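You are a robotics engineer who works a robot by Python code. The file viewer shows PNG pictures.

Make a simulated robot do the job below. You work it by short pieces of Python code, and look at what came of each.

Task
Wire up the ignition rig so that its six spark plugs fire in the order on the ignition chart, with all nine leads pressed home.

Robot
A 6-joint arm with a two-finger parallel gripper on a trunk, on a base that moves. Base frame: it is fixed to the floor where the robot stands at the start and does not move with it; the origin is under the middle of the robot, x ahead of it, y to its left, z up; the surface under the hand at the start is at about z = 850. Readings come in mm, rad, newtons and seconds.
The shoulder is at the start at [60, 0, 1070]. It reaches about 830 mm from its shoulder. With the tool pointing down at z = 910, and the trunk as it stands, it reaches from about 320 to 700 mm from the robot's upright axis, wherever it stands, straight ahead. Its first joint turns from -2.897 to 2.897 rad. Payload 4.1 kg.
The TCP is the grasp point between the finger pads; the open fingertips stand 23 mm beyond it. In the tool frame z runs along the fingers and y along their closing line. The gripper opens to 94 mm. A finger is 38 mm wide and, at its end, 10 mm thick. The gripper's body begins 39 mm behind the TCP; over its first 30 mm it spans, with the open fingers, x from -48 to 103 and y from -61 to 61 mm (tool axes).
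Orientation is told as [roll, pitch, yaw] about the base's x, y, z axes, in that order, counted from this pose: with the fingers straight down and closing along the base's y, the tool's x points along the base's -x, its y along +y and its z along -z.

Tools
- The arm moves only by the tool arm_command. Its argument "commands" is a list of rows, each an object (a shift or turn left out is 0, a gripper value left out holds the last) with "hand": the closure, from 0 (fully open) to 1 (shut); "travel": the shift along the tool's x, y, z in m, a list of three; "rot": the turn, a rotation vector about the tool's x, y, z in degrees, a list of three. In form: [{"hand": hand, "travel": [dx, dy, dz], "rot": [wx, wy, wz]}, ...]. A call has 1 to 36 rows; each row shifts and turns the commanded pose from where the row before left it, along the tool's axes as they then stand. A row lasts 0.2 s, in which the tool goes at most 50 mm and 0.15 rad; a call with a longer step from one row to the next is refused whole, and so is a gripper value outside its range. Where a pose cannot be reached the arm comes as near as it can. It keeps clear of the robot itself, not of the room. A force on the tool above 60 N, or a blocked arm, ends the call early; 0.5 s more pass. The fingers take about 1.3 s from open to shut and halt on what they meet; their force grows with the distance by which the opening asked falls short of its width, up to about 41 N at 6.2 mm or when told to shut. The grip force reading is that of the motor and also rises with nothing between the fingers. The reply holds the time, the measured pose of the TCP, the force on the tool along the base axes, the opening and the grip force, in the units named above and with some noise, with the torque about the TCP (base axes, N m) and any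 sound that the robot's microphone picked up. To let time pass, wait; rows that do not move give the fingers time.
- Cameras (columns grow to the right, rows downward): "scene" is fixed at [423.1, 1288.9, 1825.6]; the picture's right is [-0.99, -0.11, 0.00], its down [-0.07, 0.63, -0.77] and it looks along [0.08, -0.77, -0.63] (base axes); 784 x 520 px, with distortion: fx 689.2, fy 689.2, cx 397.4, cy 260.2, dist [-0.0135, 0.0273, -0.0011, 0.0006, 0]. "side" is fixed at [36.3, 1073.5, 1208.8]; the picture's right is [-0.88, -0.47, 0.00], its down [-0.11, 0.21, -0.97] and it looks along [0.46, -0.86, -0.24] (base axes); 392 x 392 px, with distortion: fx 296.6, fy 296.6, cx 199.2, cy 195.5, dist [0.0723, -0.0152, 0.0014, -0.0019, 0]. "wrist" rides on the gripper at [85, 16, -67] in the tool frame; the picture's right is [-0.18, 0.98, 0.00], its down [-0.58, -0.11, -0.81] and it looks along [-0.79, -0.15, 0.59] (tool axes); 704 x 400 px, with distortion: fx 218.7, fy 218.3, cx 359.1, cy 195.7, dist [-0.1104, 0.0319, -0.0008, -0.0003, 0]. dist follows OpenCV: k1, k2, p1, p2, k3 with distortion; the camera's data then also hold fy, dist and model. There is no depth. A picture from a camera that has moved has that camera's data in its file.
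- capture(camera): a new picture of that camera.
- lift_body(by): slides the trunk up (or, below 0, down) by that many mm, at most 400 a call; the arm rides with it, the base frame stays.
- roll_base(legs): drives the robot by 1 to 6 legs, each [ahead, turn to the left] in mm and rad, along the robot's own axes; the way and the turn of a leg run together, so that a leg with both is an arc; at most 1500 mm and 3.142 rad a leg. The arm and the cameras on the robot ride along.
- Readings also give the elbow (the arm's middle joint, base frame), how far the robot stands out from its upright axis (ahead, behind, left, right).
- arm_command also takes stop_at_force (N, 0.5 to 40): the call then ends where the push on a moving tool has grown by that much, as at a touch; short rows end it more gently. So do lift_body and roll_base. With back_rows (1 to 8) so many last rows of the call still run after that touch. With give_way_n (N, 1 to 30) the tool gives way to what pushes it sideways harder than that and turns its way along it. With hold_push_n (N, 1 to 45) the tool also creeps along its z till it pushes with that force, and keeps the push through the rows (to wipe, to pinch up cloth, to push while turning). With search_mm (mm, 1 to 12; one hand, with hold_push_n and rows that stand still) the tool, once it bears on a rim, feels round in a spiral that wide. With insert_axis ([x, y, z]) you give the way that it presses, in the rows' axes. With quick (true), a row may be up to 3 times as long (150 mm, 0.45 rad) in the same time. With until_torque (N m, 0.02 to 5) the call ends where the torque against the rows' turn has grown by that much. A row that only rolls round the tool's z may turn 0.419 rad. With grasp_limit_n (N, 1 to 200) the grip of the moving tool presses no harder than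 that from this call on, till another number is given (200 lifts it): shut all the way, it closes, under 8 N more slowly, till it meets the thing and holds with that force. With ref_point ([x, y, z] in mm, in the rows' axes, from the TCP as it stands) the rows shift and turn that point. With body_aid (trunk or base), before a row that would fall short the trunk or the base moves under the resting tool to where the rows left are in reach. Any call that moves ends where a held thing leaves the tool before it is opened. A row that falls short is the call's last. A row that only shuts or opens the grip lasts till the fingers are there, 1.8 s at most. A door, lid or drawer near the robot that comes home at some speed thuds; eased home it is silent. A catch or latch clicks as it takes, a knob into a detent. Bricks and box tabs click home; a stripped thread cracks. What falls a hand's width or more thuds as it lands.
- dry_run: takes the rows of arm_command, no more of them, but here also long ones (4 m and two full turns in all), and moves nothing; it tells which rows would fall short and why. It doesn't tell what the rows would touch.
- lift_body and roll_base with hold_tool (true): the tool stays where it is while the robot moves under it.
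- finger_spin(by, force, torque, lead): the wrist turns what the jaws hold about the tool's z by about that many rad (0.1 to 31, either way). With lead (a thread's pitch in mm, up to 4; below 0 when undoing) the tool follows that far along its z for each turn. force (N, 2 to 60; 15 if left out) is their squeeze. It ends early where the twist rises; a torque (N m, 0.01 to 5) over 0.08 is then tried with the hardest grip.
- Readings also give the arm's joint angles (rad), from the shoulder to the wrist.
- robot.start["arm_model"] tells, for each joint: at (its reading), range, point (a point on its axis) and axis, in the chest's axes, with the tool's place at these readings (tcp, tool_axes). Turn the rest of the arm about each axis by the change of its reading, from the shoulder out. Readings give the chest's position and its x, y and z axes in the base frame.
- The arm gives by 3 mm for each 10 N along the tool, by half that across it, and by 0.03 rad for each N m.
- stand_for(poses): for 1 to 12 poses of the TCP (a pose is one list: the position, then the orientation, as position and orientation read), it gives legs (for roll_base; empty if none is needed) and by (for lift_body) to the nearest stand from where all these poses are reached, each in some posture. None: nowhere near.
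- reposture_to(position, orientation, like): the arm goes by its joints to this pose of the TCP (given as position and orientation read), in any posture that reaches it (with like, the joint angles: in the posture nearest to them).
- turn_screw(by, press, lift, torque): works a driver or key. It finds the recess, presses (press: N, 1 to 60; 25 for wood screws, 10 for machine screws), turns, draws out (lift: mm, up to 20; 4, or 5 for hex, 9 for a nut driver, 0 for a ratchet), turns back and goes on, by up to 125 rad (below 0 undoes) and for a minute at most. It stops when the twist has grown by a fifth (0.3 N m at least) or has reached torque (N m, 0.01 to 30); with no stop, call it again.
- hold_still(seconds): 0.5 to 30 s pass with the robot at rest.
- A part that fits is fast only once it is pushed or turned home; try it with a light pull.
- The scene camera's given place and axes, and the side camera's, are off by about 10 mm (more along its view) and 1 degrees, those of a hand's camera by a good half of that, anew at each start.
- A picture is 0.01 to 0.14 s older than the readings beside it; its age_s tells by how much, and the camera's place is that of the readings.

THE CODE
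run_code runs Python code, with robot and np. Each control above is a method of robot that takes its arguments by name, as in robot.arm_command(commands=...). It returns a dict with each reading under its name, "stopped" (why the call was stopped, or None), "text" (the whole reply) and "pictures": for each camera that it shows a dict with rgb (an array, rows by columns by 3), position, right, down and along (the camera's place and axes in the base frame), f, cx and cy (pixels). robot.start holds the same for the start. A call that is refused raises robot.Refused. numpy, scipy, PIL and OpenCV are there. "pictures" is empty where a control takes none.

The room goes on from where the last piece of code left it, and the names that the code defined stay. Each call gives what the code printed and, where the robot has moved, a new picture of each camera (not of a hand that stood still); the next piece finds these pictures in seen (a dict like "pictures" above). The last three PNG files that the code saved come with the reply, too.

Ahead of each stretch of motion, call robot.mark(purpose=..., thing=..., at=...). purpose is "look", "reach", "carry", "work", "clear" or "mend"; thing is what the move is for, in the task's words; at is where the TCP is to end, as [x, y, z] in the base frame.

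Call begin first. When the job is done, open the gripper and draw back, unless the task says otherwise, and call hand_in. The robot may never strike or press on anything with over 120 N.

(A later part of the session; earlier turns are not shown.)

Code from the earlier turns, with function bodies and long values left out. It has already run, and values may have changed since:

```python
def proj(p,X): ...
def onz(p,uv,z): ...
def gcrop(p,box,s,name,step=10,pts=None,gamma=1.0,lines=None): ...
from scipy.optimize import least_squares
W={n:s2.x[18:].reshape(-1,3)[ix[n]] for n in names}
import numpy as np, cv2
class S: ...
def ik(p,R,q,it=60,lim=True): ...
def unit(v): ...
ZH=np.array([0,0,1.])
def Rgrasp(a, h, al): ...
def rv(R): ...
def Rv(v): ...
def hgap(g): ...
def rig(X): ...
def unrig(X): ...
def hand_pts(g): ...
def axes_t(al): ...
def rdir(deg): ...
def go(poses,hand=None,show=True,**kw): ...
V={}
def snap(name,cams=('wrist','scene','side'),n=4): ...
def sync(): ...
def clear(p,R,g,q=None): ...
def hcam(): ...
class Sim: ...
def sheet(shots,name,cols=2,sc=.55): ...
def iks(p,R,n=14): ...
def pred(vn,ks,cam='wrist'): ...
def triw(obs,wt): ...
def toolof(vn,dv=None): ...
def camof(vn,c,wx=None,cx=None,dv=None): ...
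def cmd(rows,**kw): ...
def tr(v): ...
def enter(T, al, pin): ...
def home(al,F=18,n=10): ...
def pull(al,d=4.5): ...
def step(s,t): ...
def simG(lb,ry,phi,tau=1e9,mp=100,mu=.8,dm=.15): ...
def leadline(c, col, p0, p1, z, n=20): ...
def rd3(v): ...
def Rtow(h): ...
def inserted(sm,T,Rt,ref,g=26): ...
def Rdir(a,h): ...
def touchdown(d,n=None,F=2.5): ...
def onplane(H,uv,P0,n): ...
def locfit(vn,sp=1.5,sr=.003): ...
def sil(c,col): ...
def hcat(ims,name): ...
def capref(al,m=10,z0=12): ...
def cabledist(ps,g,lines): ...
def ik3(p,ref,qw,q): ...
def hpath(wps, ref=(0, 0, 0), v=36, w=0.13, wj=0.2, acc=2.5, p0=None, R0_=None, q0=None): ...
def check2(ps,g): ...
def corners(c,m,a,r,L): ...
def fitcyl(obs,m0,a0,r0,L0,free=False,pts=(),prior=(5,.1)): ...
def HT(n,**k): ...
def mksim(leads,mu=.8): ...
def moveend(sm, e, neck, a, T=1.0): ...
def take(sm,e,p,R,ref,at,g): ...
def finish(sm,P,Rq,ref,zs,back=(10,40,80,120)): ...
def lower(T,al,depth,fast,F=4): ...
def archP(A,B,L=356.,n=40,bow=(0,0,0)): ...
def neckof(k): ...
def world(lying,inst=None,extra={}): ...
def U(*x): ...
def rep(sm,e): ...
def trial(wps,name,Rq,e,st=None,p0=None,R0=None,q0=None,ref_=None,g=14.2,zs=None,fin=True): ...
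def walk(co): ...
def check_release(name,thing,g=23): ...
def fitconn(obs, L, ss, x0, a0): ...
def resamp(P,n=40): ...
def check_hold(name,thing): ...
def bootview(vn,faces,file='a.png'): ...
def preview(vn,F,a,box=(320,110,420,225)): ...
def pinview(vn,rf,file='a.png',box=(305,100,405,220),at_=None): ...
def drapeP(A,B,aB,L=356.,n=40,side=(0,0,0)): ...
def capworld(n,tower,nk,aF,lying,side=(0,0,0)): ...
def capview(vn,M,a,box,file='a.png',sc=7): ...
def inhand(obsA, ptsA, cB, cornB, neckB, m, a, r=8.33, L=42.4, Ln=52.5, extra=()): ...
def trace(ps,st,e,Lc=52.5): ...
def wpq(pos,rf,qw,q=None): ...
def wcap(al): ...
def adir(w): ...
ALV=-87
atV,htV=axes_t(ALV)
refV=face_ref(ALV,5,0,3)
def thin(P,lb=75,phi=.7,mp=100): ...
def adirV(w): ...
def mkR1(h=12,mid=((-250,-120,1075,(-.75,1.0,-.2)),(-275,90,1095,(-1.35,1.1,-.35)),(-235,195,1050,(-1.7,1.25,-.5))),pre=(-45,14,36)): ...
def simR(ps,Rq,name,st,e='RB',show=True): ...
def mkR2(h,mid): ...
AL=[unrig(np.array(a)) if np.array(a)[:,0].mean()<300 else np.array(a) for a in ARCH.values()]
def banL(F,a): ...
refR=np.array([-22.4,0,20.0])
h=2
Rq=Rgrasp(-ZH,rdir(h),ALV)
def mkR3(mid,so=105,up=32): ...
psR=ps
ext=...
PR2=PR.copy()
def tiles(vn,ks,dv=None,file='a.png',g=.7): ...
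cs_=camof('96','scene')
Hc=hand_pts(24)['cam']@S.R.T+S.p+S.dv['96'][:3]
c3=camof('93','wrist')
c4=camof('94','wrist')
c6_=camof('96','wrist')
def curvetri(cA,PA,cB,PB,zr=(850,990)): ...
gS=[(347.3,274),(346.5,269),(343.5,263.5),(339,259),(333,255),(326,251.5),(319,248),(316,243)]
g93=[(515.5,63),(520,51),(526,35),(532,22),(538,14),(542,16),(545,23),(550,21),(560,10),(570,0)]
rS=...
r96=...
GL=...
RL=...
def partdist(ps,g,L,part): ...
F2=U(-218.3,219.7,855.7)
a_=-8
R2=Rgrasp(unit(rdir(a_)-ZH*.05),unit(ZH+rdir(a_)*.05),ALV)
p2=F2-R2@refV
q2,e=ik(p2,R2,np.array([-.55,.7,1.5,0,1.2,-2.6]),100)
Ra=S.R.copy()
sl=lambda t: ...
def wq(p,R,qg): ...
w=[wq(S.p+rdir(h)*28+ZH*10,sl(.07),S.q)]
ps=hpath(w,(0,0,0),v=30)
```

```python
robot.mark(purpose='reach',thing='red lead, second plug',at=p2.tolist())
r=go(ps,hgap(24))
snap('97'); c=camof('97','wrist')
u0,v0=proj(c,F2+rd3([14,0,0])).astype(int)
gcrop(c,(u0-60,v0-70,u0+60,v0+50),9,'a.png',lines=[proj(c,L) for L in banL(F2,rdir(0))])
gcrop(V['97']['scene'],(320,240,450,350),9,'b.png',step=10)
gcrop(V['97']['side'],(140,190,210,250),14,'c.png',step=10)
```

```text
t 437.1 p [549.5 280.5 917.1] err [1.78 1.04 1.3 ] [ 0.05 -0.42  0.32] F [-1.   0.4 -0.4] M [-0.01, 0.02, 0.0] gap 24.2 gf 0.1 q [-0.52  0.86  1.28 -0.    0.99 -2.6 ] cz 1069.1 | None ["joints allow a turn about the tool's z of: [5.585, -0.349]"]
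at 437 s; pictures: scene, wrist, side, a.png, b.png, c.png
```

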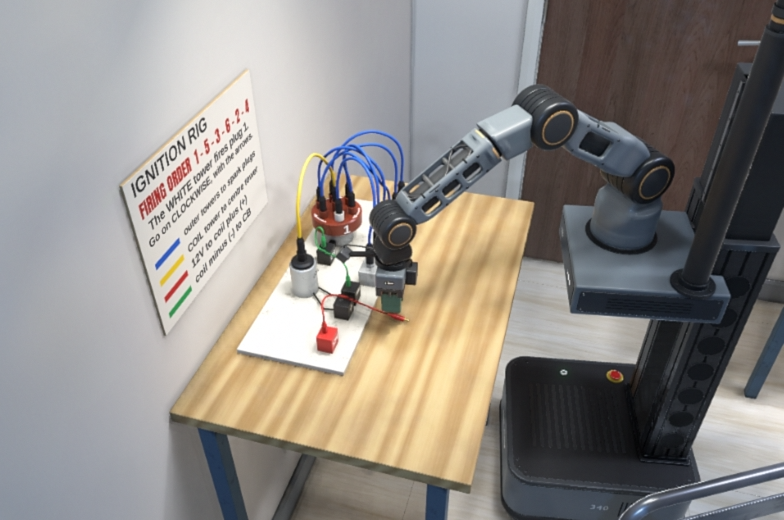

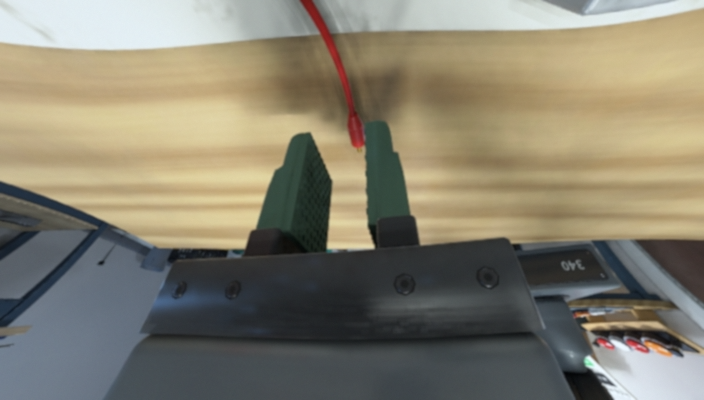

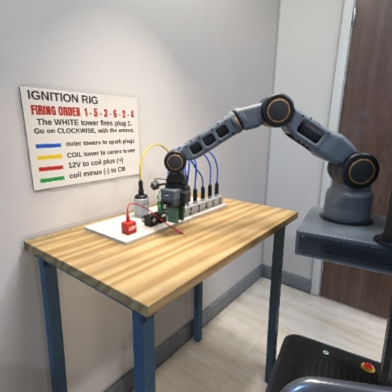

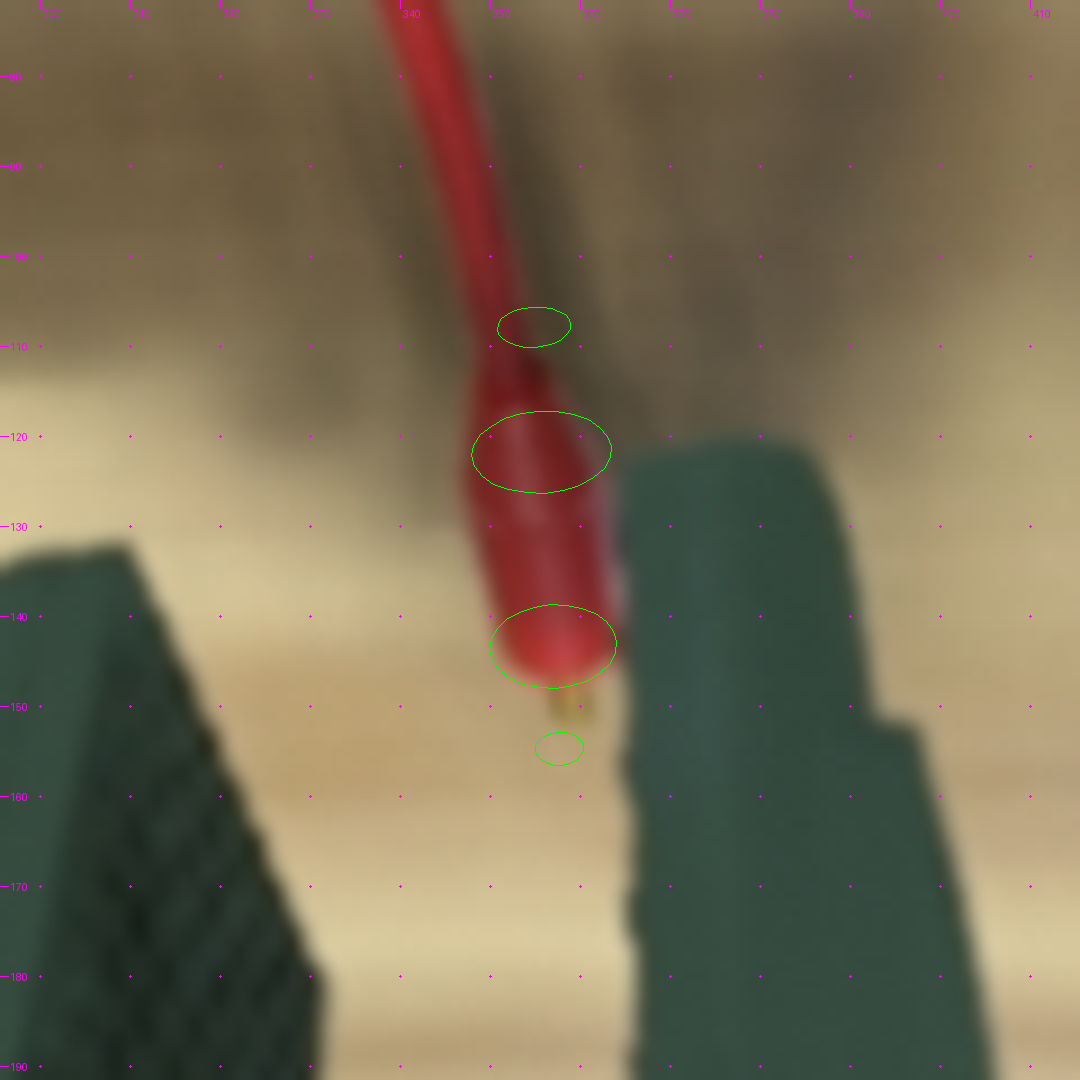

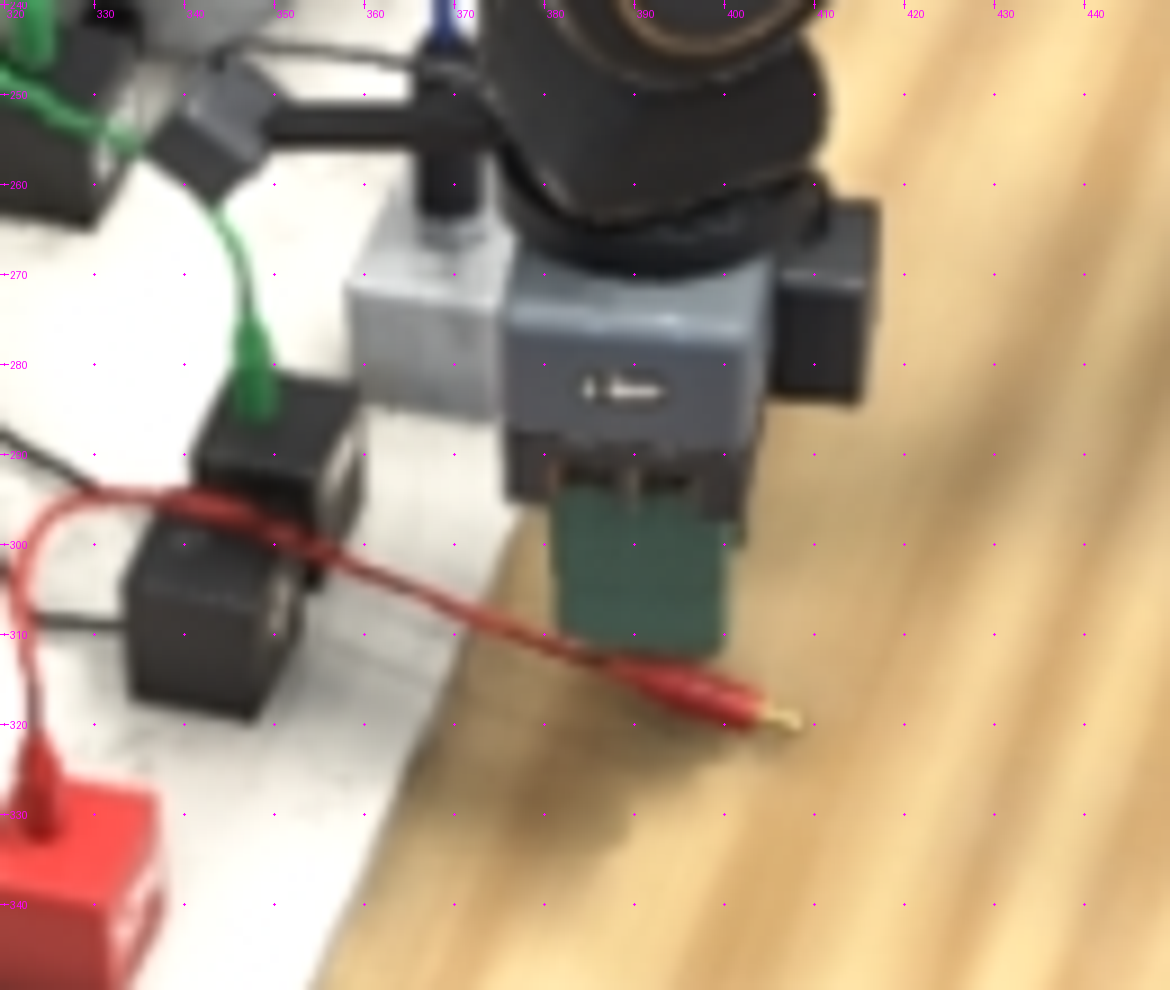

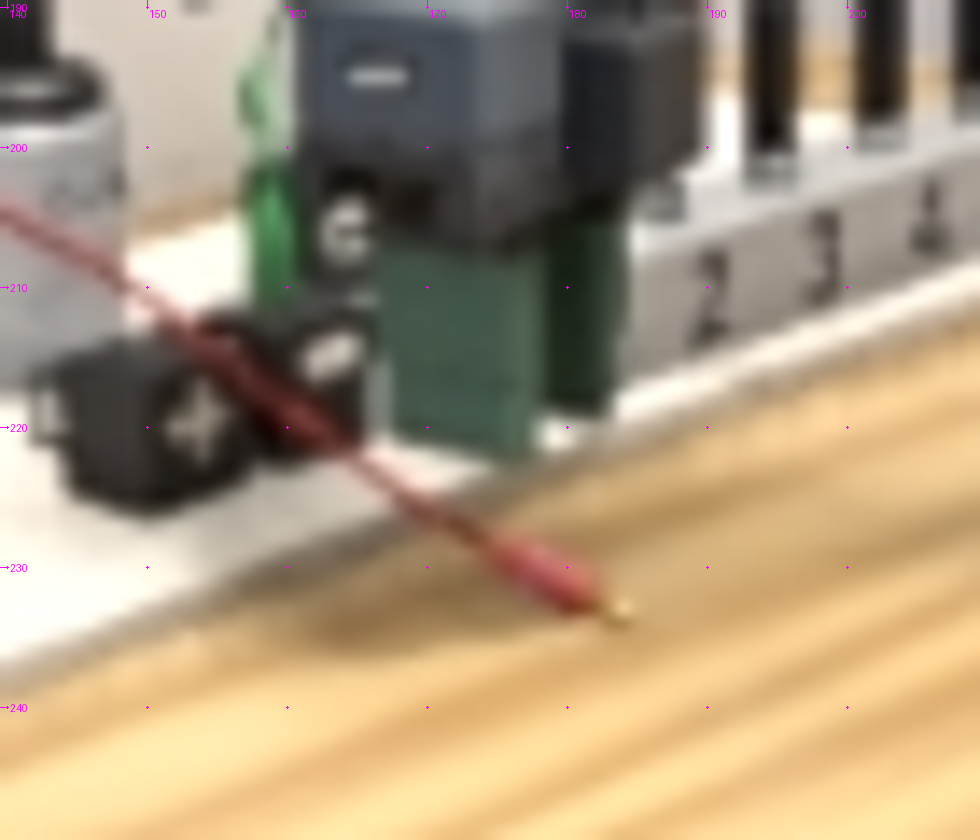

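```python
c=camof('97','wrist'); cs_=camof('97','scene'); cd_=camof('97','side')
ob=[(c,0,(358.1,142.6),.4),(c,-27.6,(352.2,112.3),.6),(c,-18,(354.7,124.0),.8),(c,11.3,(359.3,150.8),.7),
    (cs_,0,(403.6,318.7),.3),(cs_,-27.6,(390.6,314.9),.35),(cs_,11.3,(408.5,319.9),.35),
    (cd_,0,(181.6,232.2),.35),(cd_,-27.6,(174.3,228.6),.4),(cd_,11.3,(184.6,233.6),.4)]
def un(x): return unrig(x[:3]),unit(rdir(x[3])*np.cos(np.radians(x[4]))-ZH*np.sin(np.radians(x[4])))
def ff(x):
    F,a=un(x); o=[]
    for cc,s_,uv,sg in ob:
        off=x[5:7] if cc is cs_ else x[7:9] if cc is cd_ else 0
        o+=list((proj(cc,F+a*s_)+off-uv)/sg)
    low=min(x[2]-5*np.cos(np.radians(x[4])),x[2]-11.3*np.sin(np.radians(x[4]))-1.8)
    return np.r_[o,x[5:9]/.7,(low-850.4)/.4]
s=least_squares(ff,[-218,220,855.7,-5,10,0,0,0,0]); print(s.x,np.round(s.fun,1)); F2,a2=un(s.x)
gcrop(c,(330,90,390,165),13,'a.png',lines=[proj(c,L) for L in banL(F2,a2)])
```

```text
[-217.57  218.98  855.35   -4.64   10.89    0.15    0.03   -0.25   -0.21] [-0.4 -1.3  0.2  0.7 -0.3  0.1  0.7  1.2 -0.4 -0.5 -0.5  0.1  0.9  0.4 -0.3 -0.3  1.6  0.9 -1.  -0.5  0.2  0.  -0.4 -0.3  0.1]
at 437 s; pictures: a.png
```

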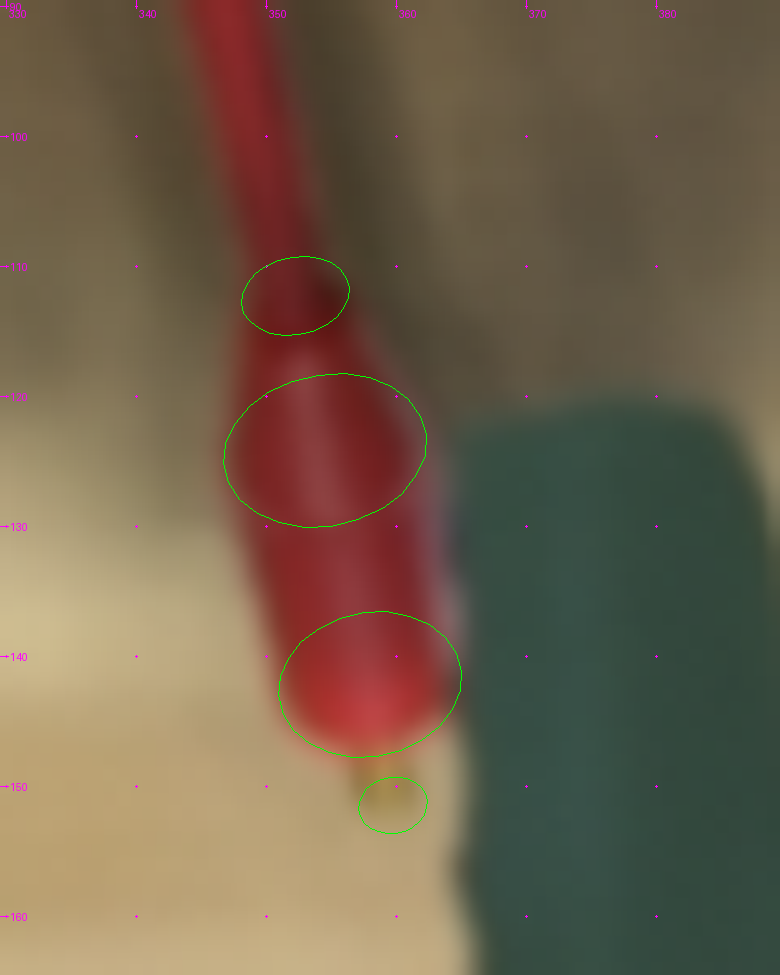

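```python
AL2=-82; at2,ht2=axes_t(AL2); tl=np.radians(10.9); azp=-9
ag=unit(rdir(azp)*np.cos(tl)-ZH*np.sin(tl)); hg=unit(ZH*np.cos(tl)+rdir(azp)*np.sin(tl))
ref2=np.array([-19,0,23.])+3.5*at2+5.7*ht2; R2=Rgrasp(ag,hg,AL2)
mid=F2-a2*10; p2=mid-R2@(ref2-at2*10); q2,e=ik(p2,R2,S.q.copy(),100)
print(ref2,q2,clear(p2,R2,24,q2),partdist([(p2,R2)],24,GL,'cam'),partdist([(p2,R2)],24,RL,'cam'))
sync()
ps=hpath([(p2+ZH*18,R2,q2),(p2+ZH*4,R2,q2)],(0,0,0),v=14,acc=1.5); ok=check2(ps,24)
if ok and partdist([(p2,R2)],24,GL,'cam')[0]>4:
    robot.mark(purpose='reach',thing='red lead, second plug',at=p2.tolist())
    r=go(ps,hgap(24)); print(S.p-p2)
    if not r['stopped']:
        r=touchdown(9); print(S.p-p2)
    snap('98'); c=camof('98','wrist'); hc=hcam(); hc['rgb']=c['rgb']
    gcrop(hc,(290,100,420,220),8,'a.png',lines=[proj(hc,L) for L in banL(ref2,at2)],gamma=.7)
    gcrop(V['98']['scene'],(320,240,450,350),9,'b.png',step=10)
```

```text
[-23.26   0.    17.84] [-0.53  0.91  1.34 -0.03  0.85 -2.58] [(-0.1, 'finger', 'table'), (47.2, 'body', 'rail'), (12.4, 'cam', 'minusplug'), (82.0, 'arm', 'p1')] [3] [30]
rows 5 err 0.0 limit margin 0.41 j6 0.86 0.98 end [-0.53  0.9   1.34 -0.03  0.86 -2.58] {'finger': (3.9, 'table', 4), 'body': (48.7, 'rail', 4), 'cam': (15.8, 'minusplug', 4), 'arm': (84.7, 'p1', 4)}
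at 437 s; pictures: none, as the robot has not moved
```

```python
azp=-11.5
ag=unit(rdir(azp)*np.cos(tl)-ZH*np.sin(tl)); hg=unit(ZH*np.cos(tl)+rdir(azp)*np.sin(tl))
R2=Rgrasp(ag,hg,AL2); p2=mid-R2@(ref2-at2*10); q2,e=ik(p2,R2,S.q.copy(),100)
print(q2,partdist([(p2,R2)],24,GL,'cam'),partdist([(p2,R2)],24,RL,'cam'))
sync()
ps=hpath([(p2+ZH*18,R2,q2),(p2+ZH*4,R2,q2)],(0,0,0),v=14,acc=1.5); ok=check2(ps,24)
if ok and partdist([(p2,R2)],24,GL,'cam')[0]>4:
    robot.mark(purpose='reach',thing='red lead, second plug',at=p2.tolist())
    r=go(ps,hgap(24)); print(S.p-p2)
    if not r['stopped']:
        r=touchdown(9); print(S.p-p2)
    snap('98'); c=camof('98','wrist'); hc=hcam(); hc['rgb']=c['rgb']
    gcrop(hc,(290,100,420,220),8,'a.png',lines=[proj(hc,L) for L in banL(ref2,at2)],gamma=.7)
    gcrop(V['98']['scene'],(320,240,450,350),9,'b.png',step=10)
```

```text
[-0.53  0.91  1.33 -0.03  0.85 -2.63] [8] [28]
rows 5 err 0.0 limit margin 0.37 j6 0.86 0.98 end [-0.53  0.9   1.34 -0.03  0.86 -2.63] {'finger': (3.9, 'table', 4), 'body': (49.2, 'rail', 4), 'cam': (17.2, 'minusplug', 4), 'arm': (84.7, 'p1', 4)}
t 438.6 p [546.1 279.9 878.3] err [-2.32  1.08 -0.05] [ 0.06  0.04 -0.3 ] F [ 0.3 -0.7  0.5] M [-0.03, 0.01, 0.01] gap 24.2 gf 0.0 q [-0.53  0.9   1.34 -0.03  0.86 -2.62] cz 1069.1 | None ["joints allow a turn about the tool's z of: [5.585, -0.349]"]
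[-2.32  1.08  3.95]
t 440.2 moved [ 0.86 -0.87 -4.5 ] F [1.08 0.18 0.  ] M [ 0.   -0.02  0.02] gap 23.7 ["stopped in row 6: the force on the tool changed by as much as was asked; the commanded pose now lies on the row's line, as far along as the tool got"]
[-1.62  0.08 -0.55]
at 440 s; pictures: scene, wrist, side, a.png, b.png
```

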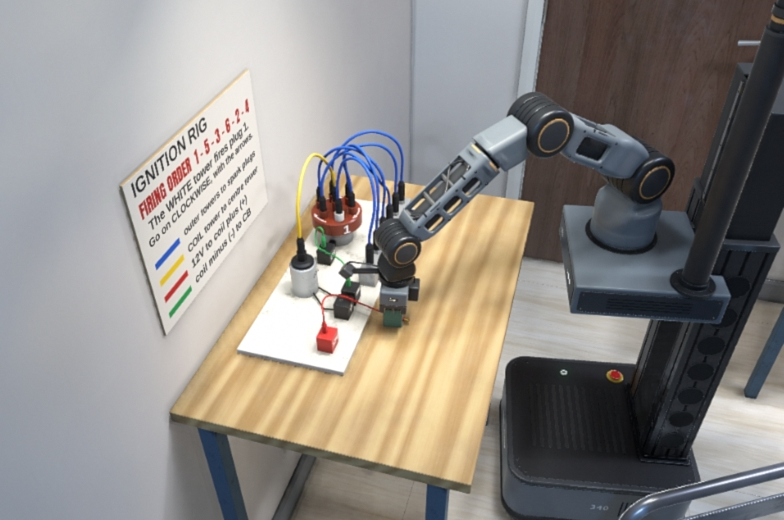

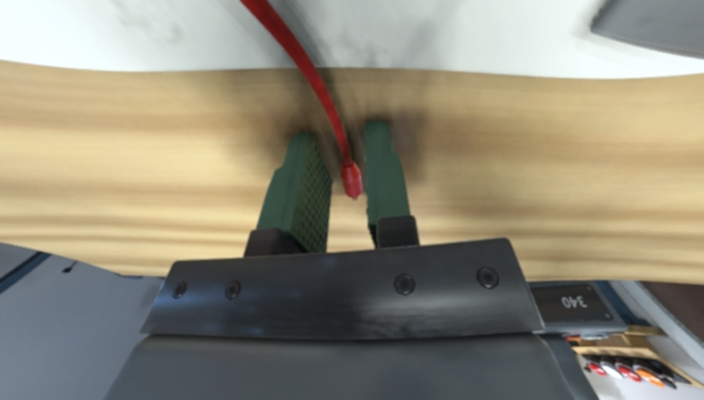

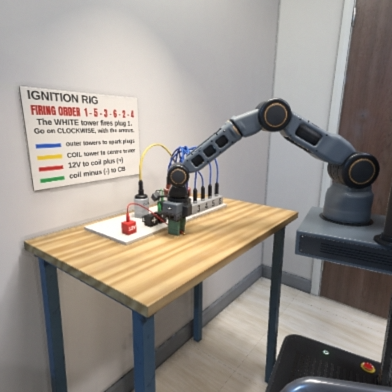

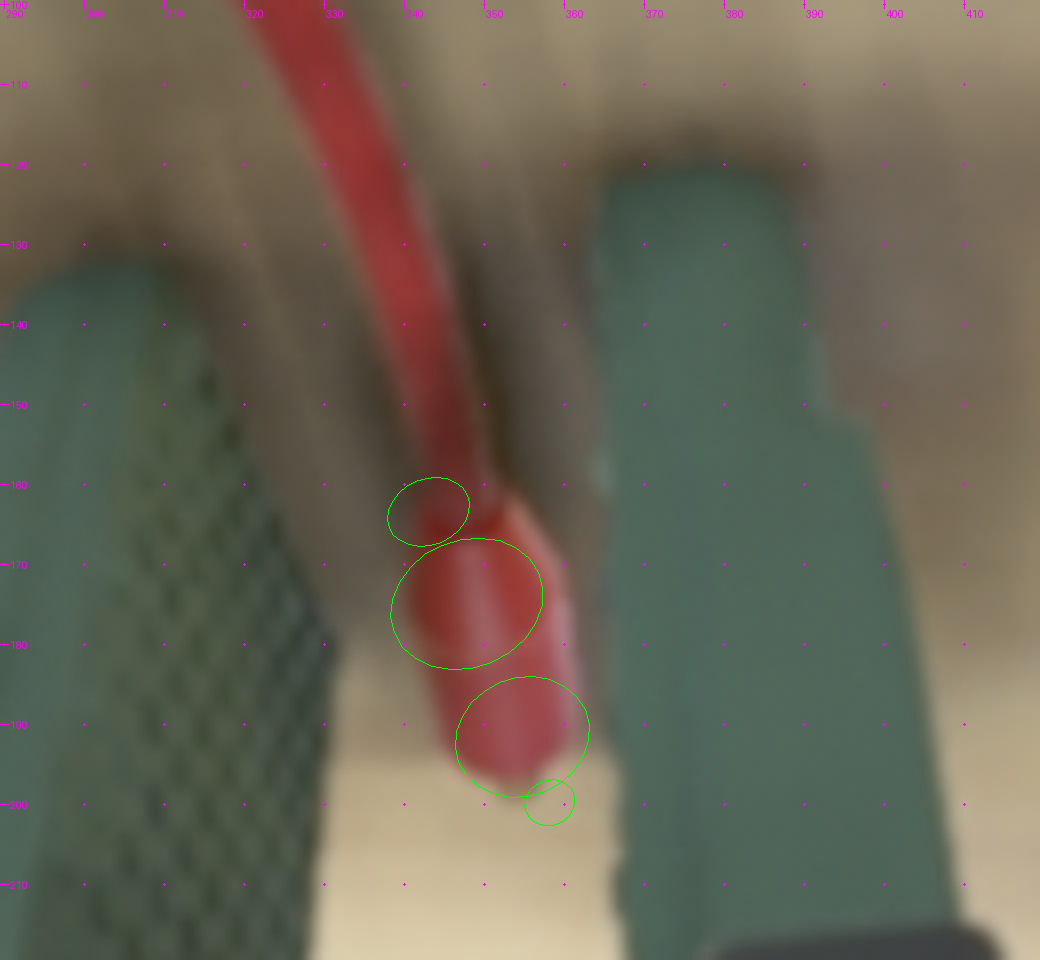

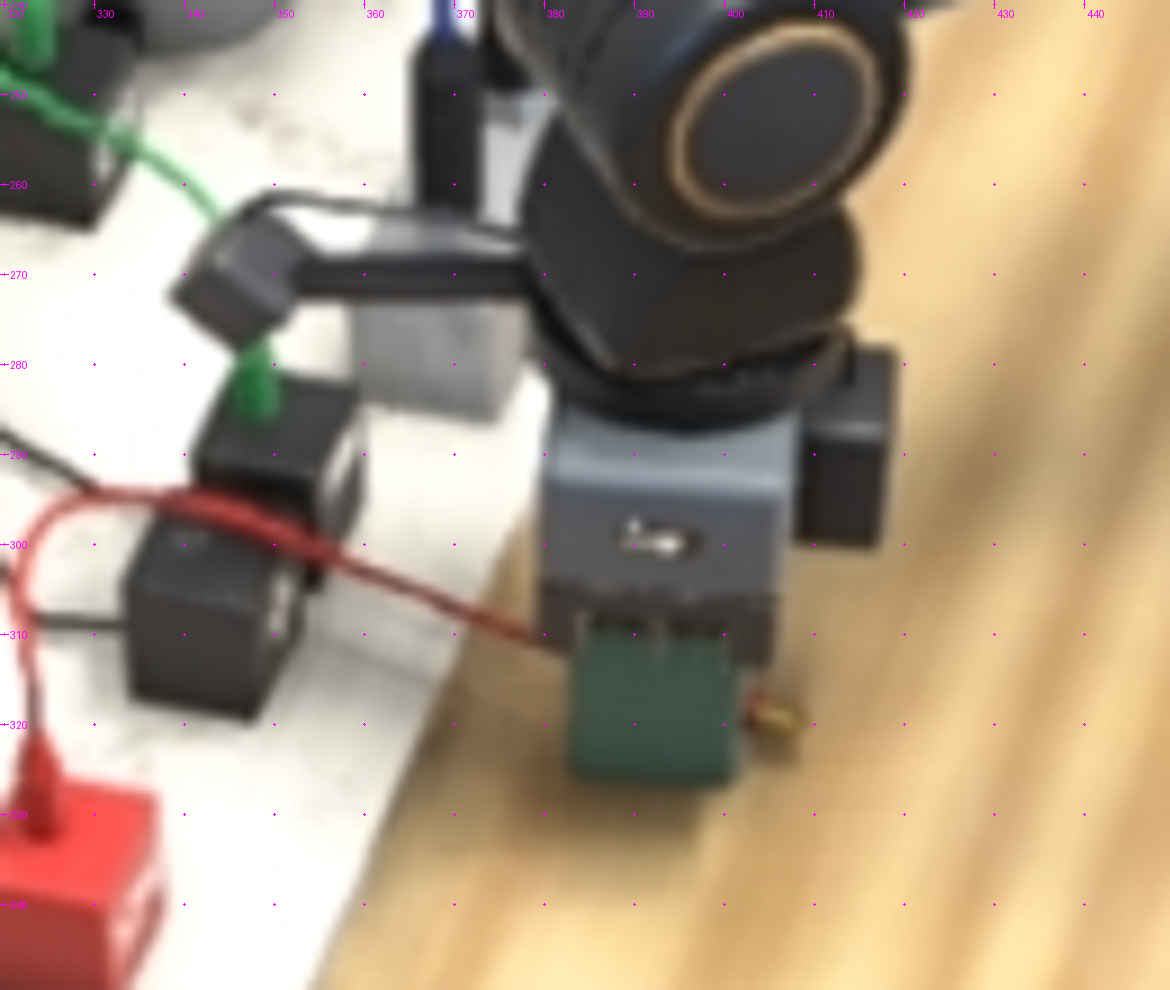

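```python
robot.mark(purpose='reach',thing='red lead, second plug',at=S.p.tolist())
d_=S.R.T@(-rdir(azp)*1.3+ZH*.25)
r=cmd([dict(tr(d_),hand=hgap(23.7)),{'hand':1.0}]); print(r['gripper_force'])
snap('99'); hc=hcam(); hc['rgb']=V['99']['wrist']['rgb']
a=gcrop(hc,(310,110,390,220),8,None,lines=[proj(hc,L) for L in banL(ref2,at2)],gamma=.55); b=gcrop(hc,(310,110,390,220),8,None,gamma=.55); hcat([a,b],'a.png')
cs_=camof('99','scene')
gcrop(cs_,(378,300,418,332),24,'b.png',step=5,pts=[proj(cs_,S.p+S.R@(ref2+at2*k)) for k in (0,11.3)]+[proj(cs_,S.p+S.R@np.array([x_,y_,23])) for x_ in (-19,19) for y_ in (-14.5,)])
print(S.R.T@(F2-S.p))
```

```text
t 441.2 moved [2.42 0.1  2.2 ] F [-0.43  0.13  0.4 ] M [ 0.01  0.01 -0.02] gap 8.8 []
41.6
[-24.04  -1.28  19.47]
at 441 s; pictures: scene, wrist, side, a.png, b.png
```

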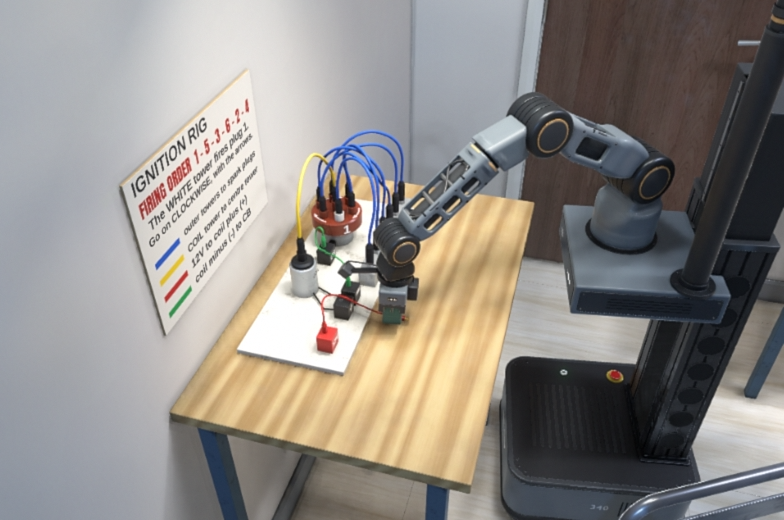

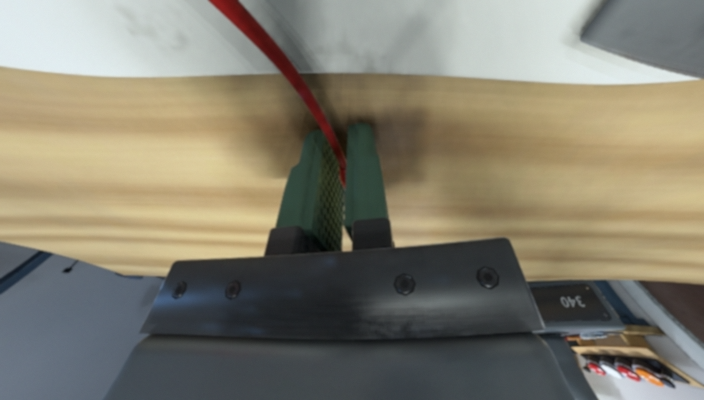

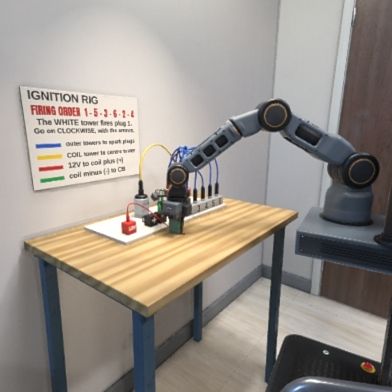

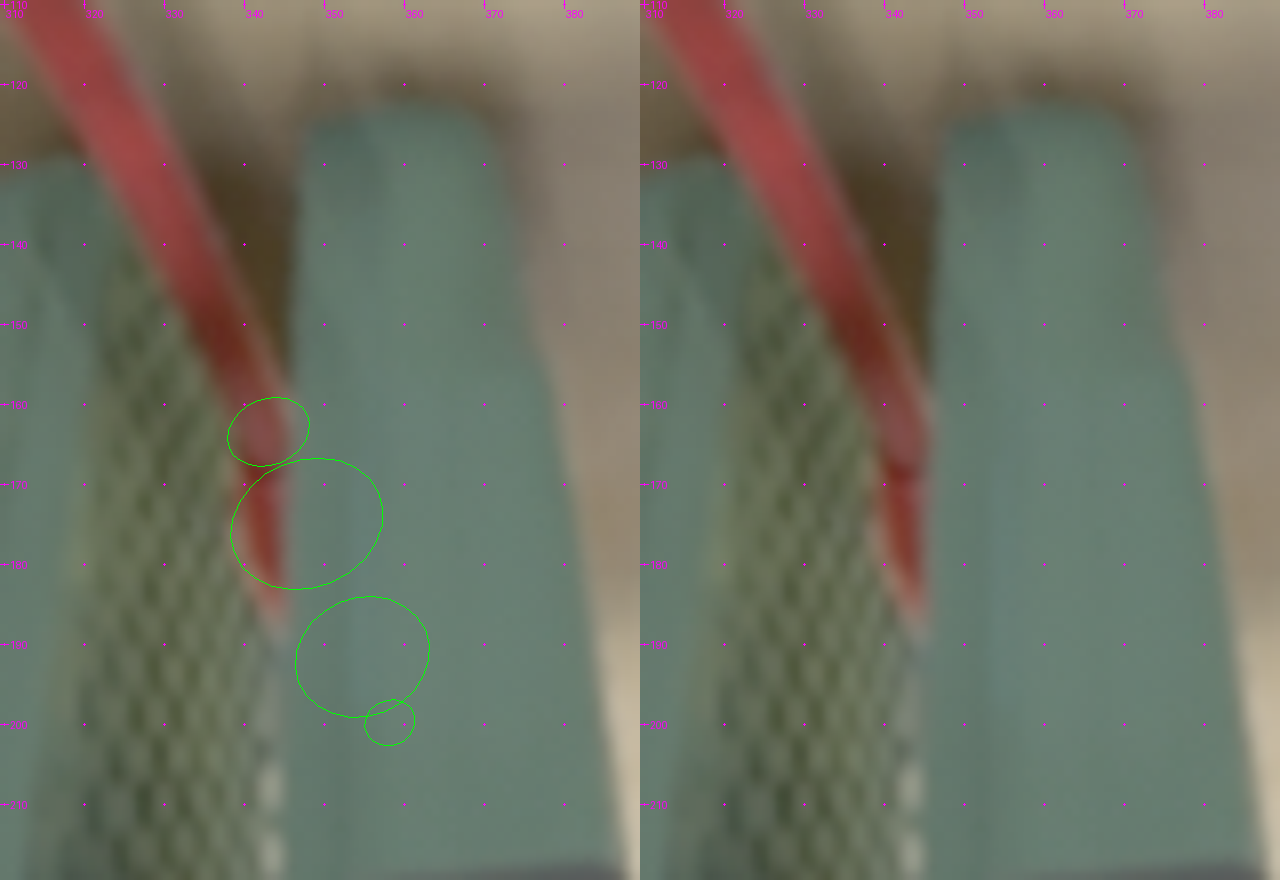

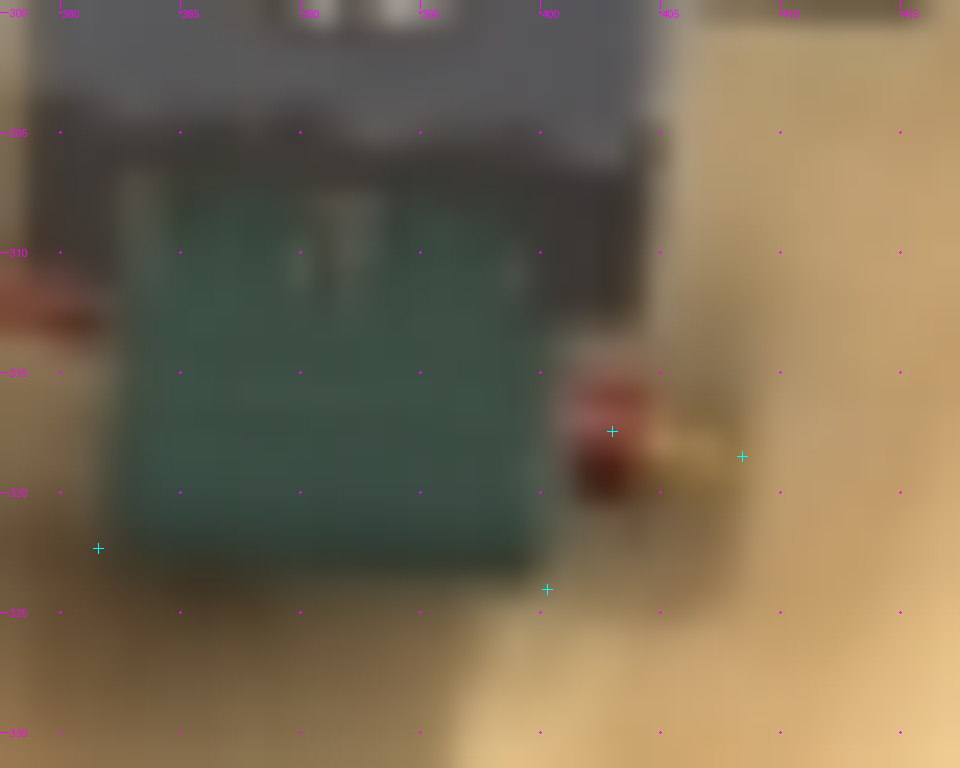

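```python
hc=hcam()
def neckpix(F,al_):
    a_,h_=axes_t(al_); return proj(hc,F-a_*27.7+h_*1.6)
print('first',neckpix(refR,-87),'seen 156.5')
for al_ in (-82,-80,-78,-76,-74): print(al_,neckpix(np.array([-24.3,0,19.5]),al_))
```

```text
first [342.95 157.89] seen 156.5
-82 [343.84 165.5 ]
-80 [343.86 167.23]
-78 [343.91 169.01]
-76 [343.97 170.84]
-74 [344.04 172.7 ]
at 441 s; pictures: none, as the robot has not moved
```

```python
AL2=-78; at2,ht2=axes_t(AL2); ref2=np.array([-24.3,0,19.5]); sync()
h2=0; Rp=Rgrasp(-ZH,rdir(h2),AL2); qp=ik(W['plus']-Rp@ref2,Rp,np.array([-.67,1.0,1.48,-2.1,1.1,-.5]),100)[0]; print(qp,clear(W['plus']-Rp@ref2,Rp,9,qp))
Ra=S.R.copy(); sl=lambda t:Ra@Rv(rv(Ra.T@Rp)*t); Fh=S.p+S.R@ref2
def wr(F,R,qg): q,e=ik(F-R@ref2,R,np.array(qg,float),100); return (F,R,q)
w=[wr(Fh+ZH*30,sl(.04),S.q)]
w.append(wr(U(-200,232,935),sl(.4),[-.55,.7,1.5,-.6,.6,-2.0]))
w.append(wr(U(-150,242,945),sl(.85),[-.65,.9,1.5,-1.7,.9,-.8]))
w.append(wr(W['plus']+ZH*21+[1,0,0],Rp,qp))
for x in w: print(rig(x[0]).round(0),x[2])
psP=hpath(w,ref2,v=24); check2(psP,9); print(S.Qplan)
for part in ('finger','cam','body'): print(part,partdist(psP,9,GL,part))
print([rig(p+R@(ref2+at2*11.3)).round(0).tolist() for p,R in psP])
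shots=[]
for lb,phi in ((55,.7),(75,.7),(80,.3)):
    sm=thin(PR2,lb,phi); take(sm,'RA',V['92']['p'],V['92']['R'],refR,atV,9.1); st=sm.save()
    simR(psR+ext,Rq,'12V',st,show=False)
    take(sm,'RB',S.p,S.R,ref2,at2,9); 
    if lb==75: shots.append(sm.shot())
    sm.run(psP[:9]); 
    if lb==75: shots.append(sm.shot())
    sm.run(psP[9:]); sm.step(1); shots.append(sm.shot())
sheet(shots,'a.png')
```

```text
[-0.66  1.    1.49 -2.08  0.97 -0.57] [(4.5, 'finger', 'plus'), (30.1, 'body', 'board'), (105.1, 'cam', 'p1'), (53.5, 'arm', 'table')]
[-218.  218.  885.] [-0.54  0.83  1.38 -0.07  0.85 -2.58]
[-200.  232.  935.] [-0.64  0.64  1.62 -0.75  0.57 -1.88]
[-150.  242.  945.] [-0.71  0.74  1.69 -1.85  0.81 -0.77]
[-93. 245. 920.] [-0.66  0.95  1.51 -2.06  0.95 -0.61]
rows 16 err 0.0 limit margin 0.38 j6 0.57 0.95 end [-0.66  0.95  1.51 -2.06  0.95 -0.61] {'finger': (6.2, 'table', 0), 'body': (48.9, 'minus', 15), 'cam': (19.0, 'minusplug', 0), 'arm': (73.8, 'table', 15)}
[[-0.52  0.9   1.34 -0.03  0.86 -2.62]
 [-0.53  0.86  1.36 -0.05  0.85 -2.61]
 [-0.55  0.79  1.41 -0.12  0.82 -2.53]
 [-0.58  0.73  1.48 -0.27  0.74 -2.38]
 [-0.61  0.68  1.55 -0.44  0.65 -2.2 ]
 [-0.63  0.65  1.6  -0.63  0.58 -2.  ]
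 [-0.65  0.64  1.62 -0.83  0.57 -1.8 ]
 [-0.67  0.65  1.64 -1.02  0.59 -1.61]
 [-0.69  0.66  1.65 -1.21  0.62 -1.41]
 [-0.71  0.67  1.67 -1.4   0.67 -1.21]
 [-0.72  0.69  1.69 -1.59  0.72 -1.01]
 [-0.71  0.72  1.69 -1.79  0.78 -0.82]
 [-0.69  0.79  1.65 -1.95  0.86 -0.69]
 [-0.67  0.88  1.58 -2.03  0.91 -0.62]
 [-0.66  0.93  1.53 -2.06  0.94 -0.61]
 [-0.66  0.95  1.51 -2.06  0.95 -0.61]]
finger [78, 78, 77, 75, 72, 70, 68, 66, 65, 64, 63, 57, 40, 28, 26, 24]
cam [9, 19, 46, 75, 99, 117, 129, 138, 146, 153, 157, 158, 147, 128, 117, 113]
body [68, 69, 76, 88, 100, 109, 113, 117, 120, 122, 120, 112, 91, 68, 55, 50]
[[-228.0, 216.0, 857.0], [-228.0, 216.0, 870.0], [-227.0, 217.0, 892.0], [-223.0, 221.0, 905.0], [-218.0, 225.0, 916.0], [-212.0, 229.0, 924.0], [-205.0, 232.0, 928.0], [-198.0, 233.0, 930.0], [-191.0, 235.0, 931.0], [-183.0, 236.0, 933.0], [-173.0, 238.0, 933.0], [-158.0, 241.0, 934.0], [-134.0, 244.0, 929.0], [-111.0, 244.0, 918.0], [-97.0, 244.0, 911.0], [-93.0, 245.0, 908.0]]
face [-245.  231.  857.] az -26 dz 0.06
face [-226.  251.  856.] az -6 dz -0.00
face [-251.  228.  855.] az -4 dz -0.27
at 441 s; pictures: a.png
```

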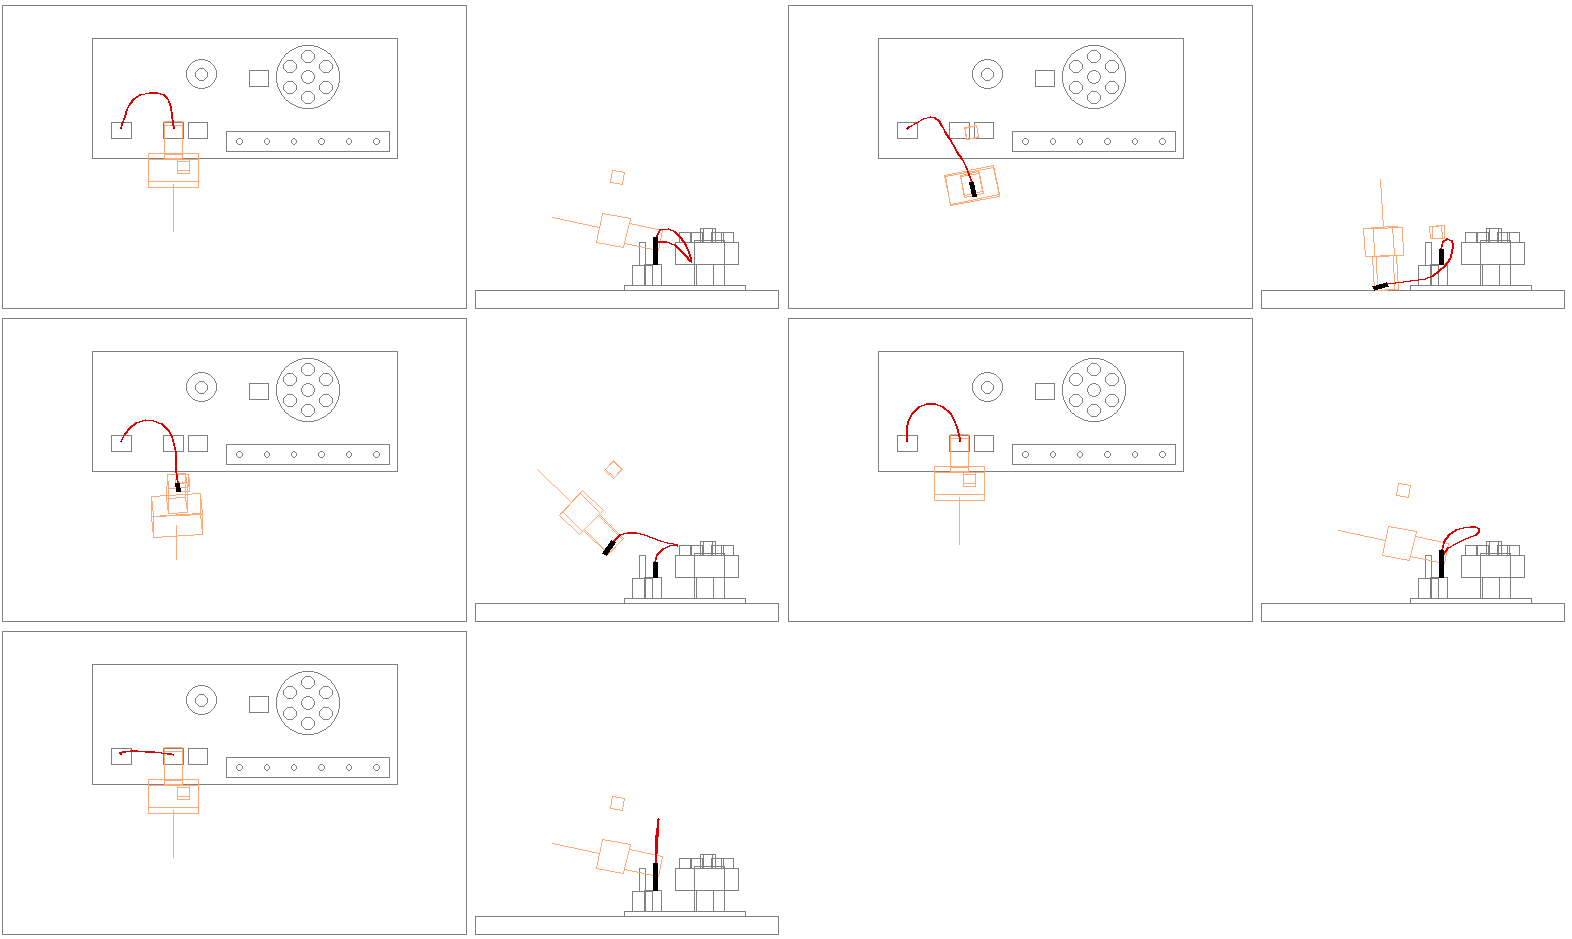

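```python
robot.mark(purpose='carry',thing='red lead, second plug to coil plus',at=(W['plus']-Rp@ref2).tolist())
r=go(psP,1.0)
snap('100')
tiles('100',['minus','b_pf','b_pn','CBb_nm','CBb_np','CBt_fp','CBt_nm','CBt_np','mb_nm','mt_fm','mt_nm','rb_np','rt_fp','rt_np','12V'])
cs_=camof('100','scene')
gcrop(cs_,(322,278,362,312),24,'b.png',step=5,pts=[proj(cs_,S.p+S.R@(ref2+at2*k)) for k in (0,11.3)]+[proj(cs_,W['plus'])],gamma=.6)
gcrop(V['100']['wrist'],(150,0,620,260),3.2,'c.png',step=20)
```

```text
t 444.8 p [640.1 286.1 945.2] err [ 0.63 -0.06 -2.24] [-0.14  0.16 -0.14] F [0.5 0.6 0. ] M [-0.02, -0.01, 0.04] gap 8.8 gf 41.0 q [-0.65  0.96  1.5  -2.06  0.95 -0.61] cz 1069.1 | None ["joints allow a turn about the tool's z of: [3.491, -2.269]"]
at 445 s; pictures: scene, wrist, side, a.png, b.png, c.png
```

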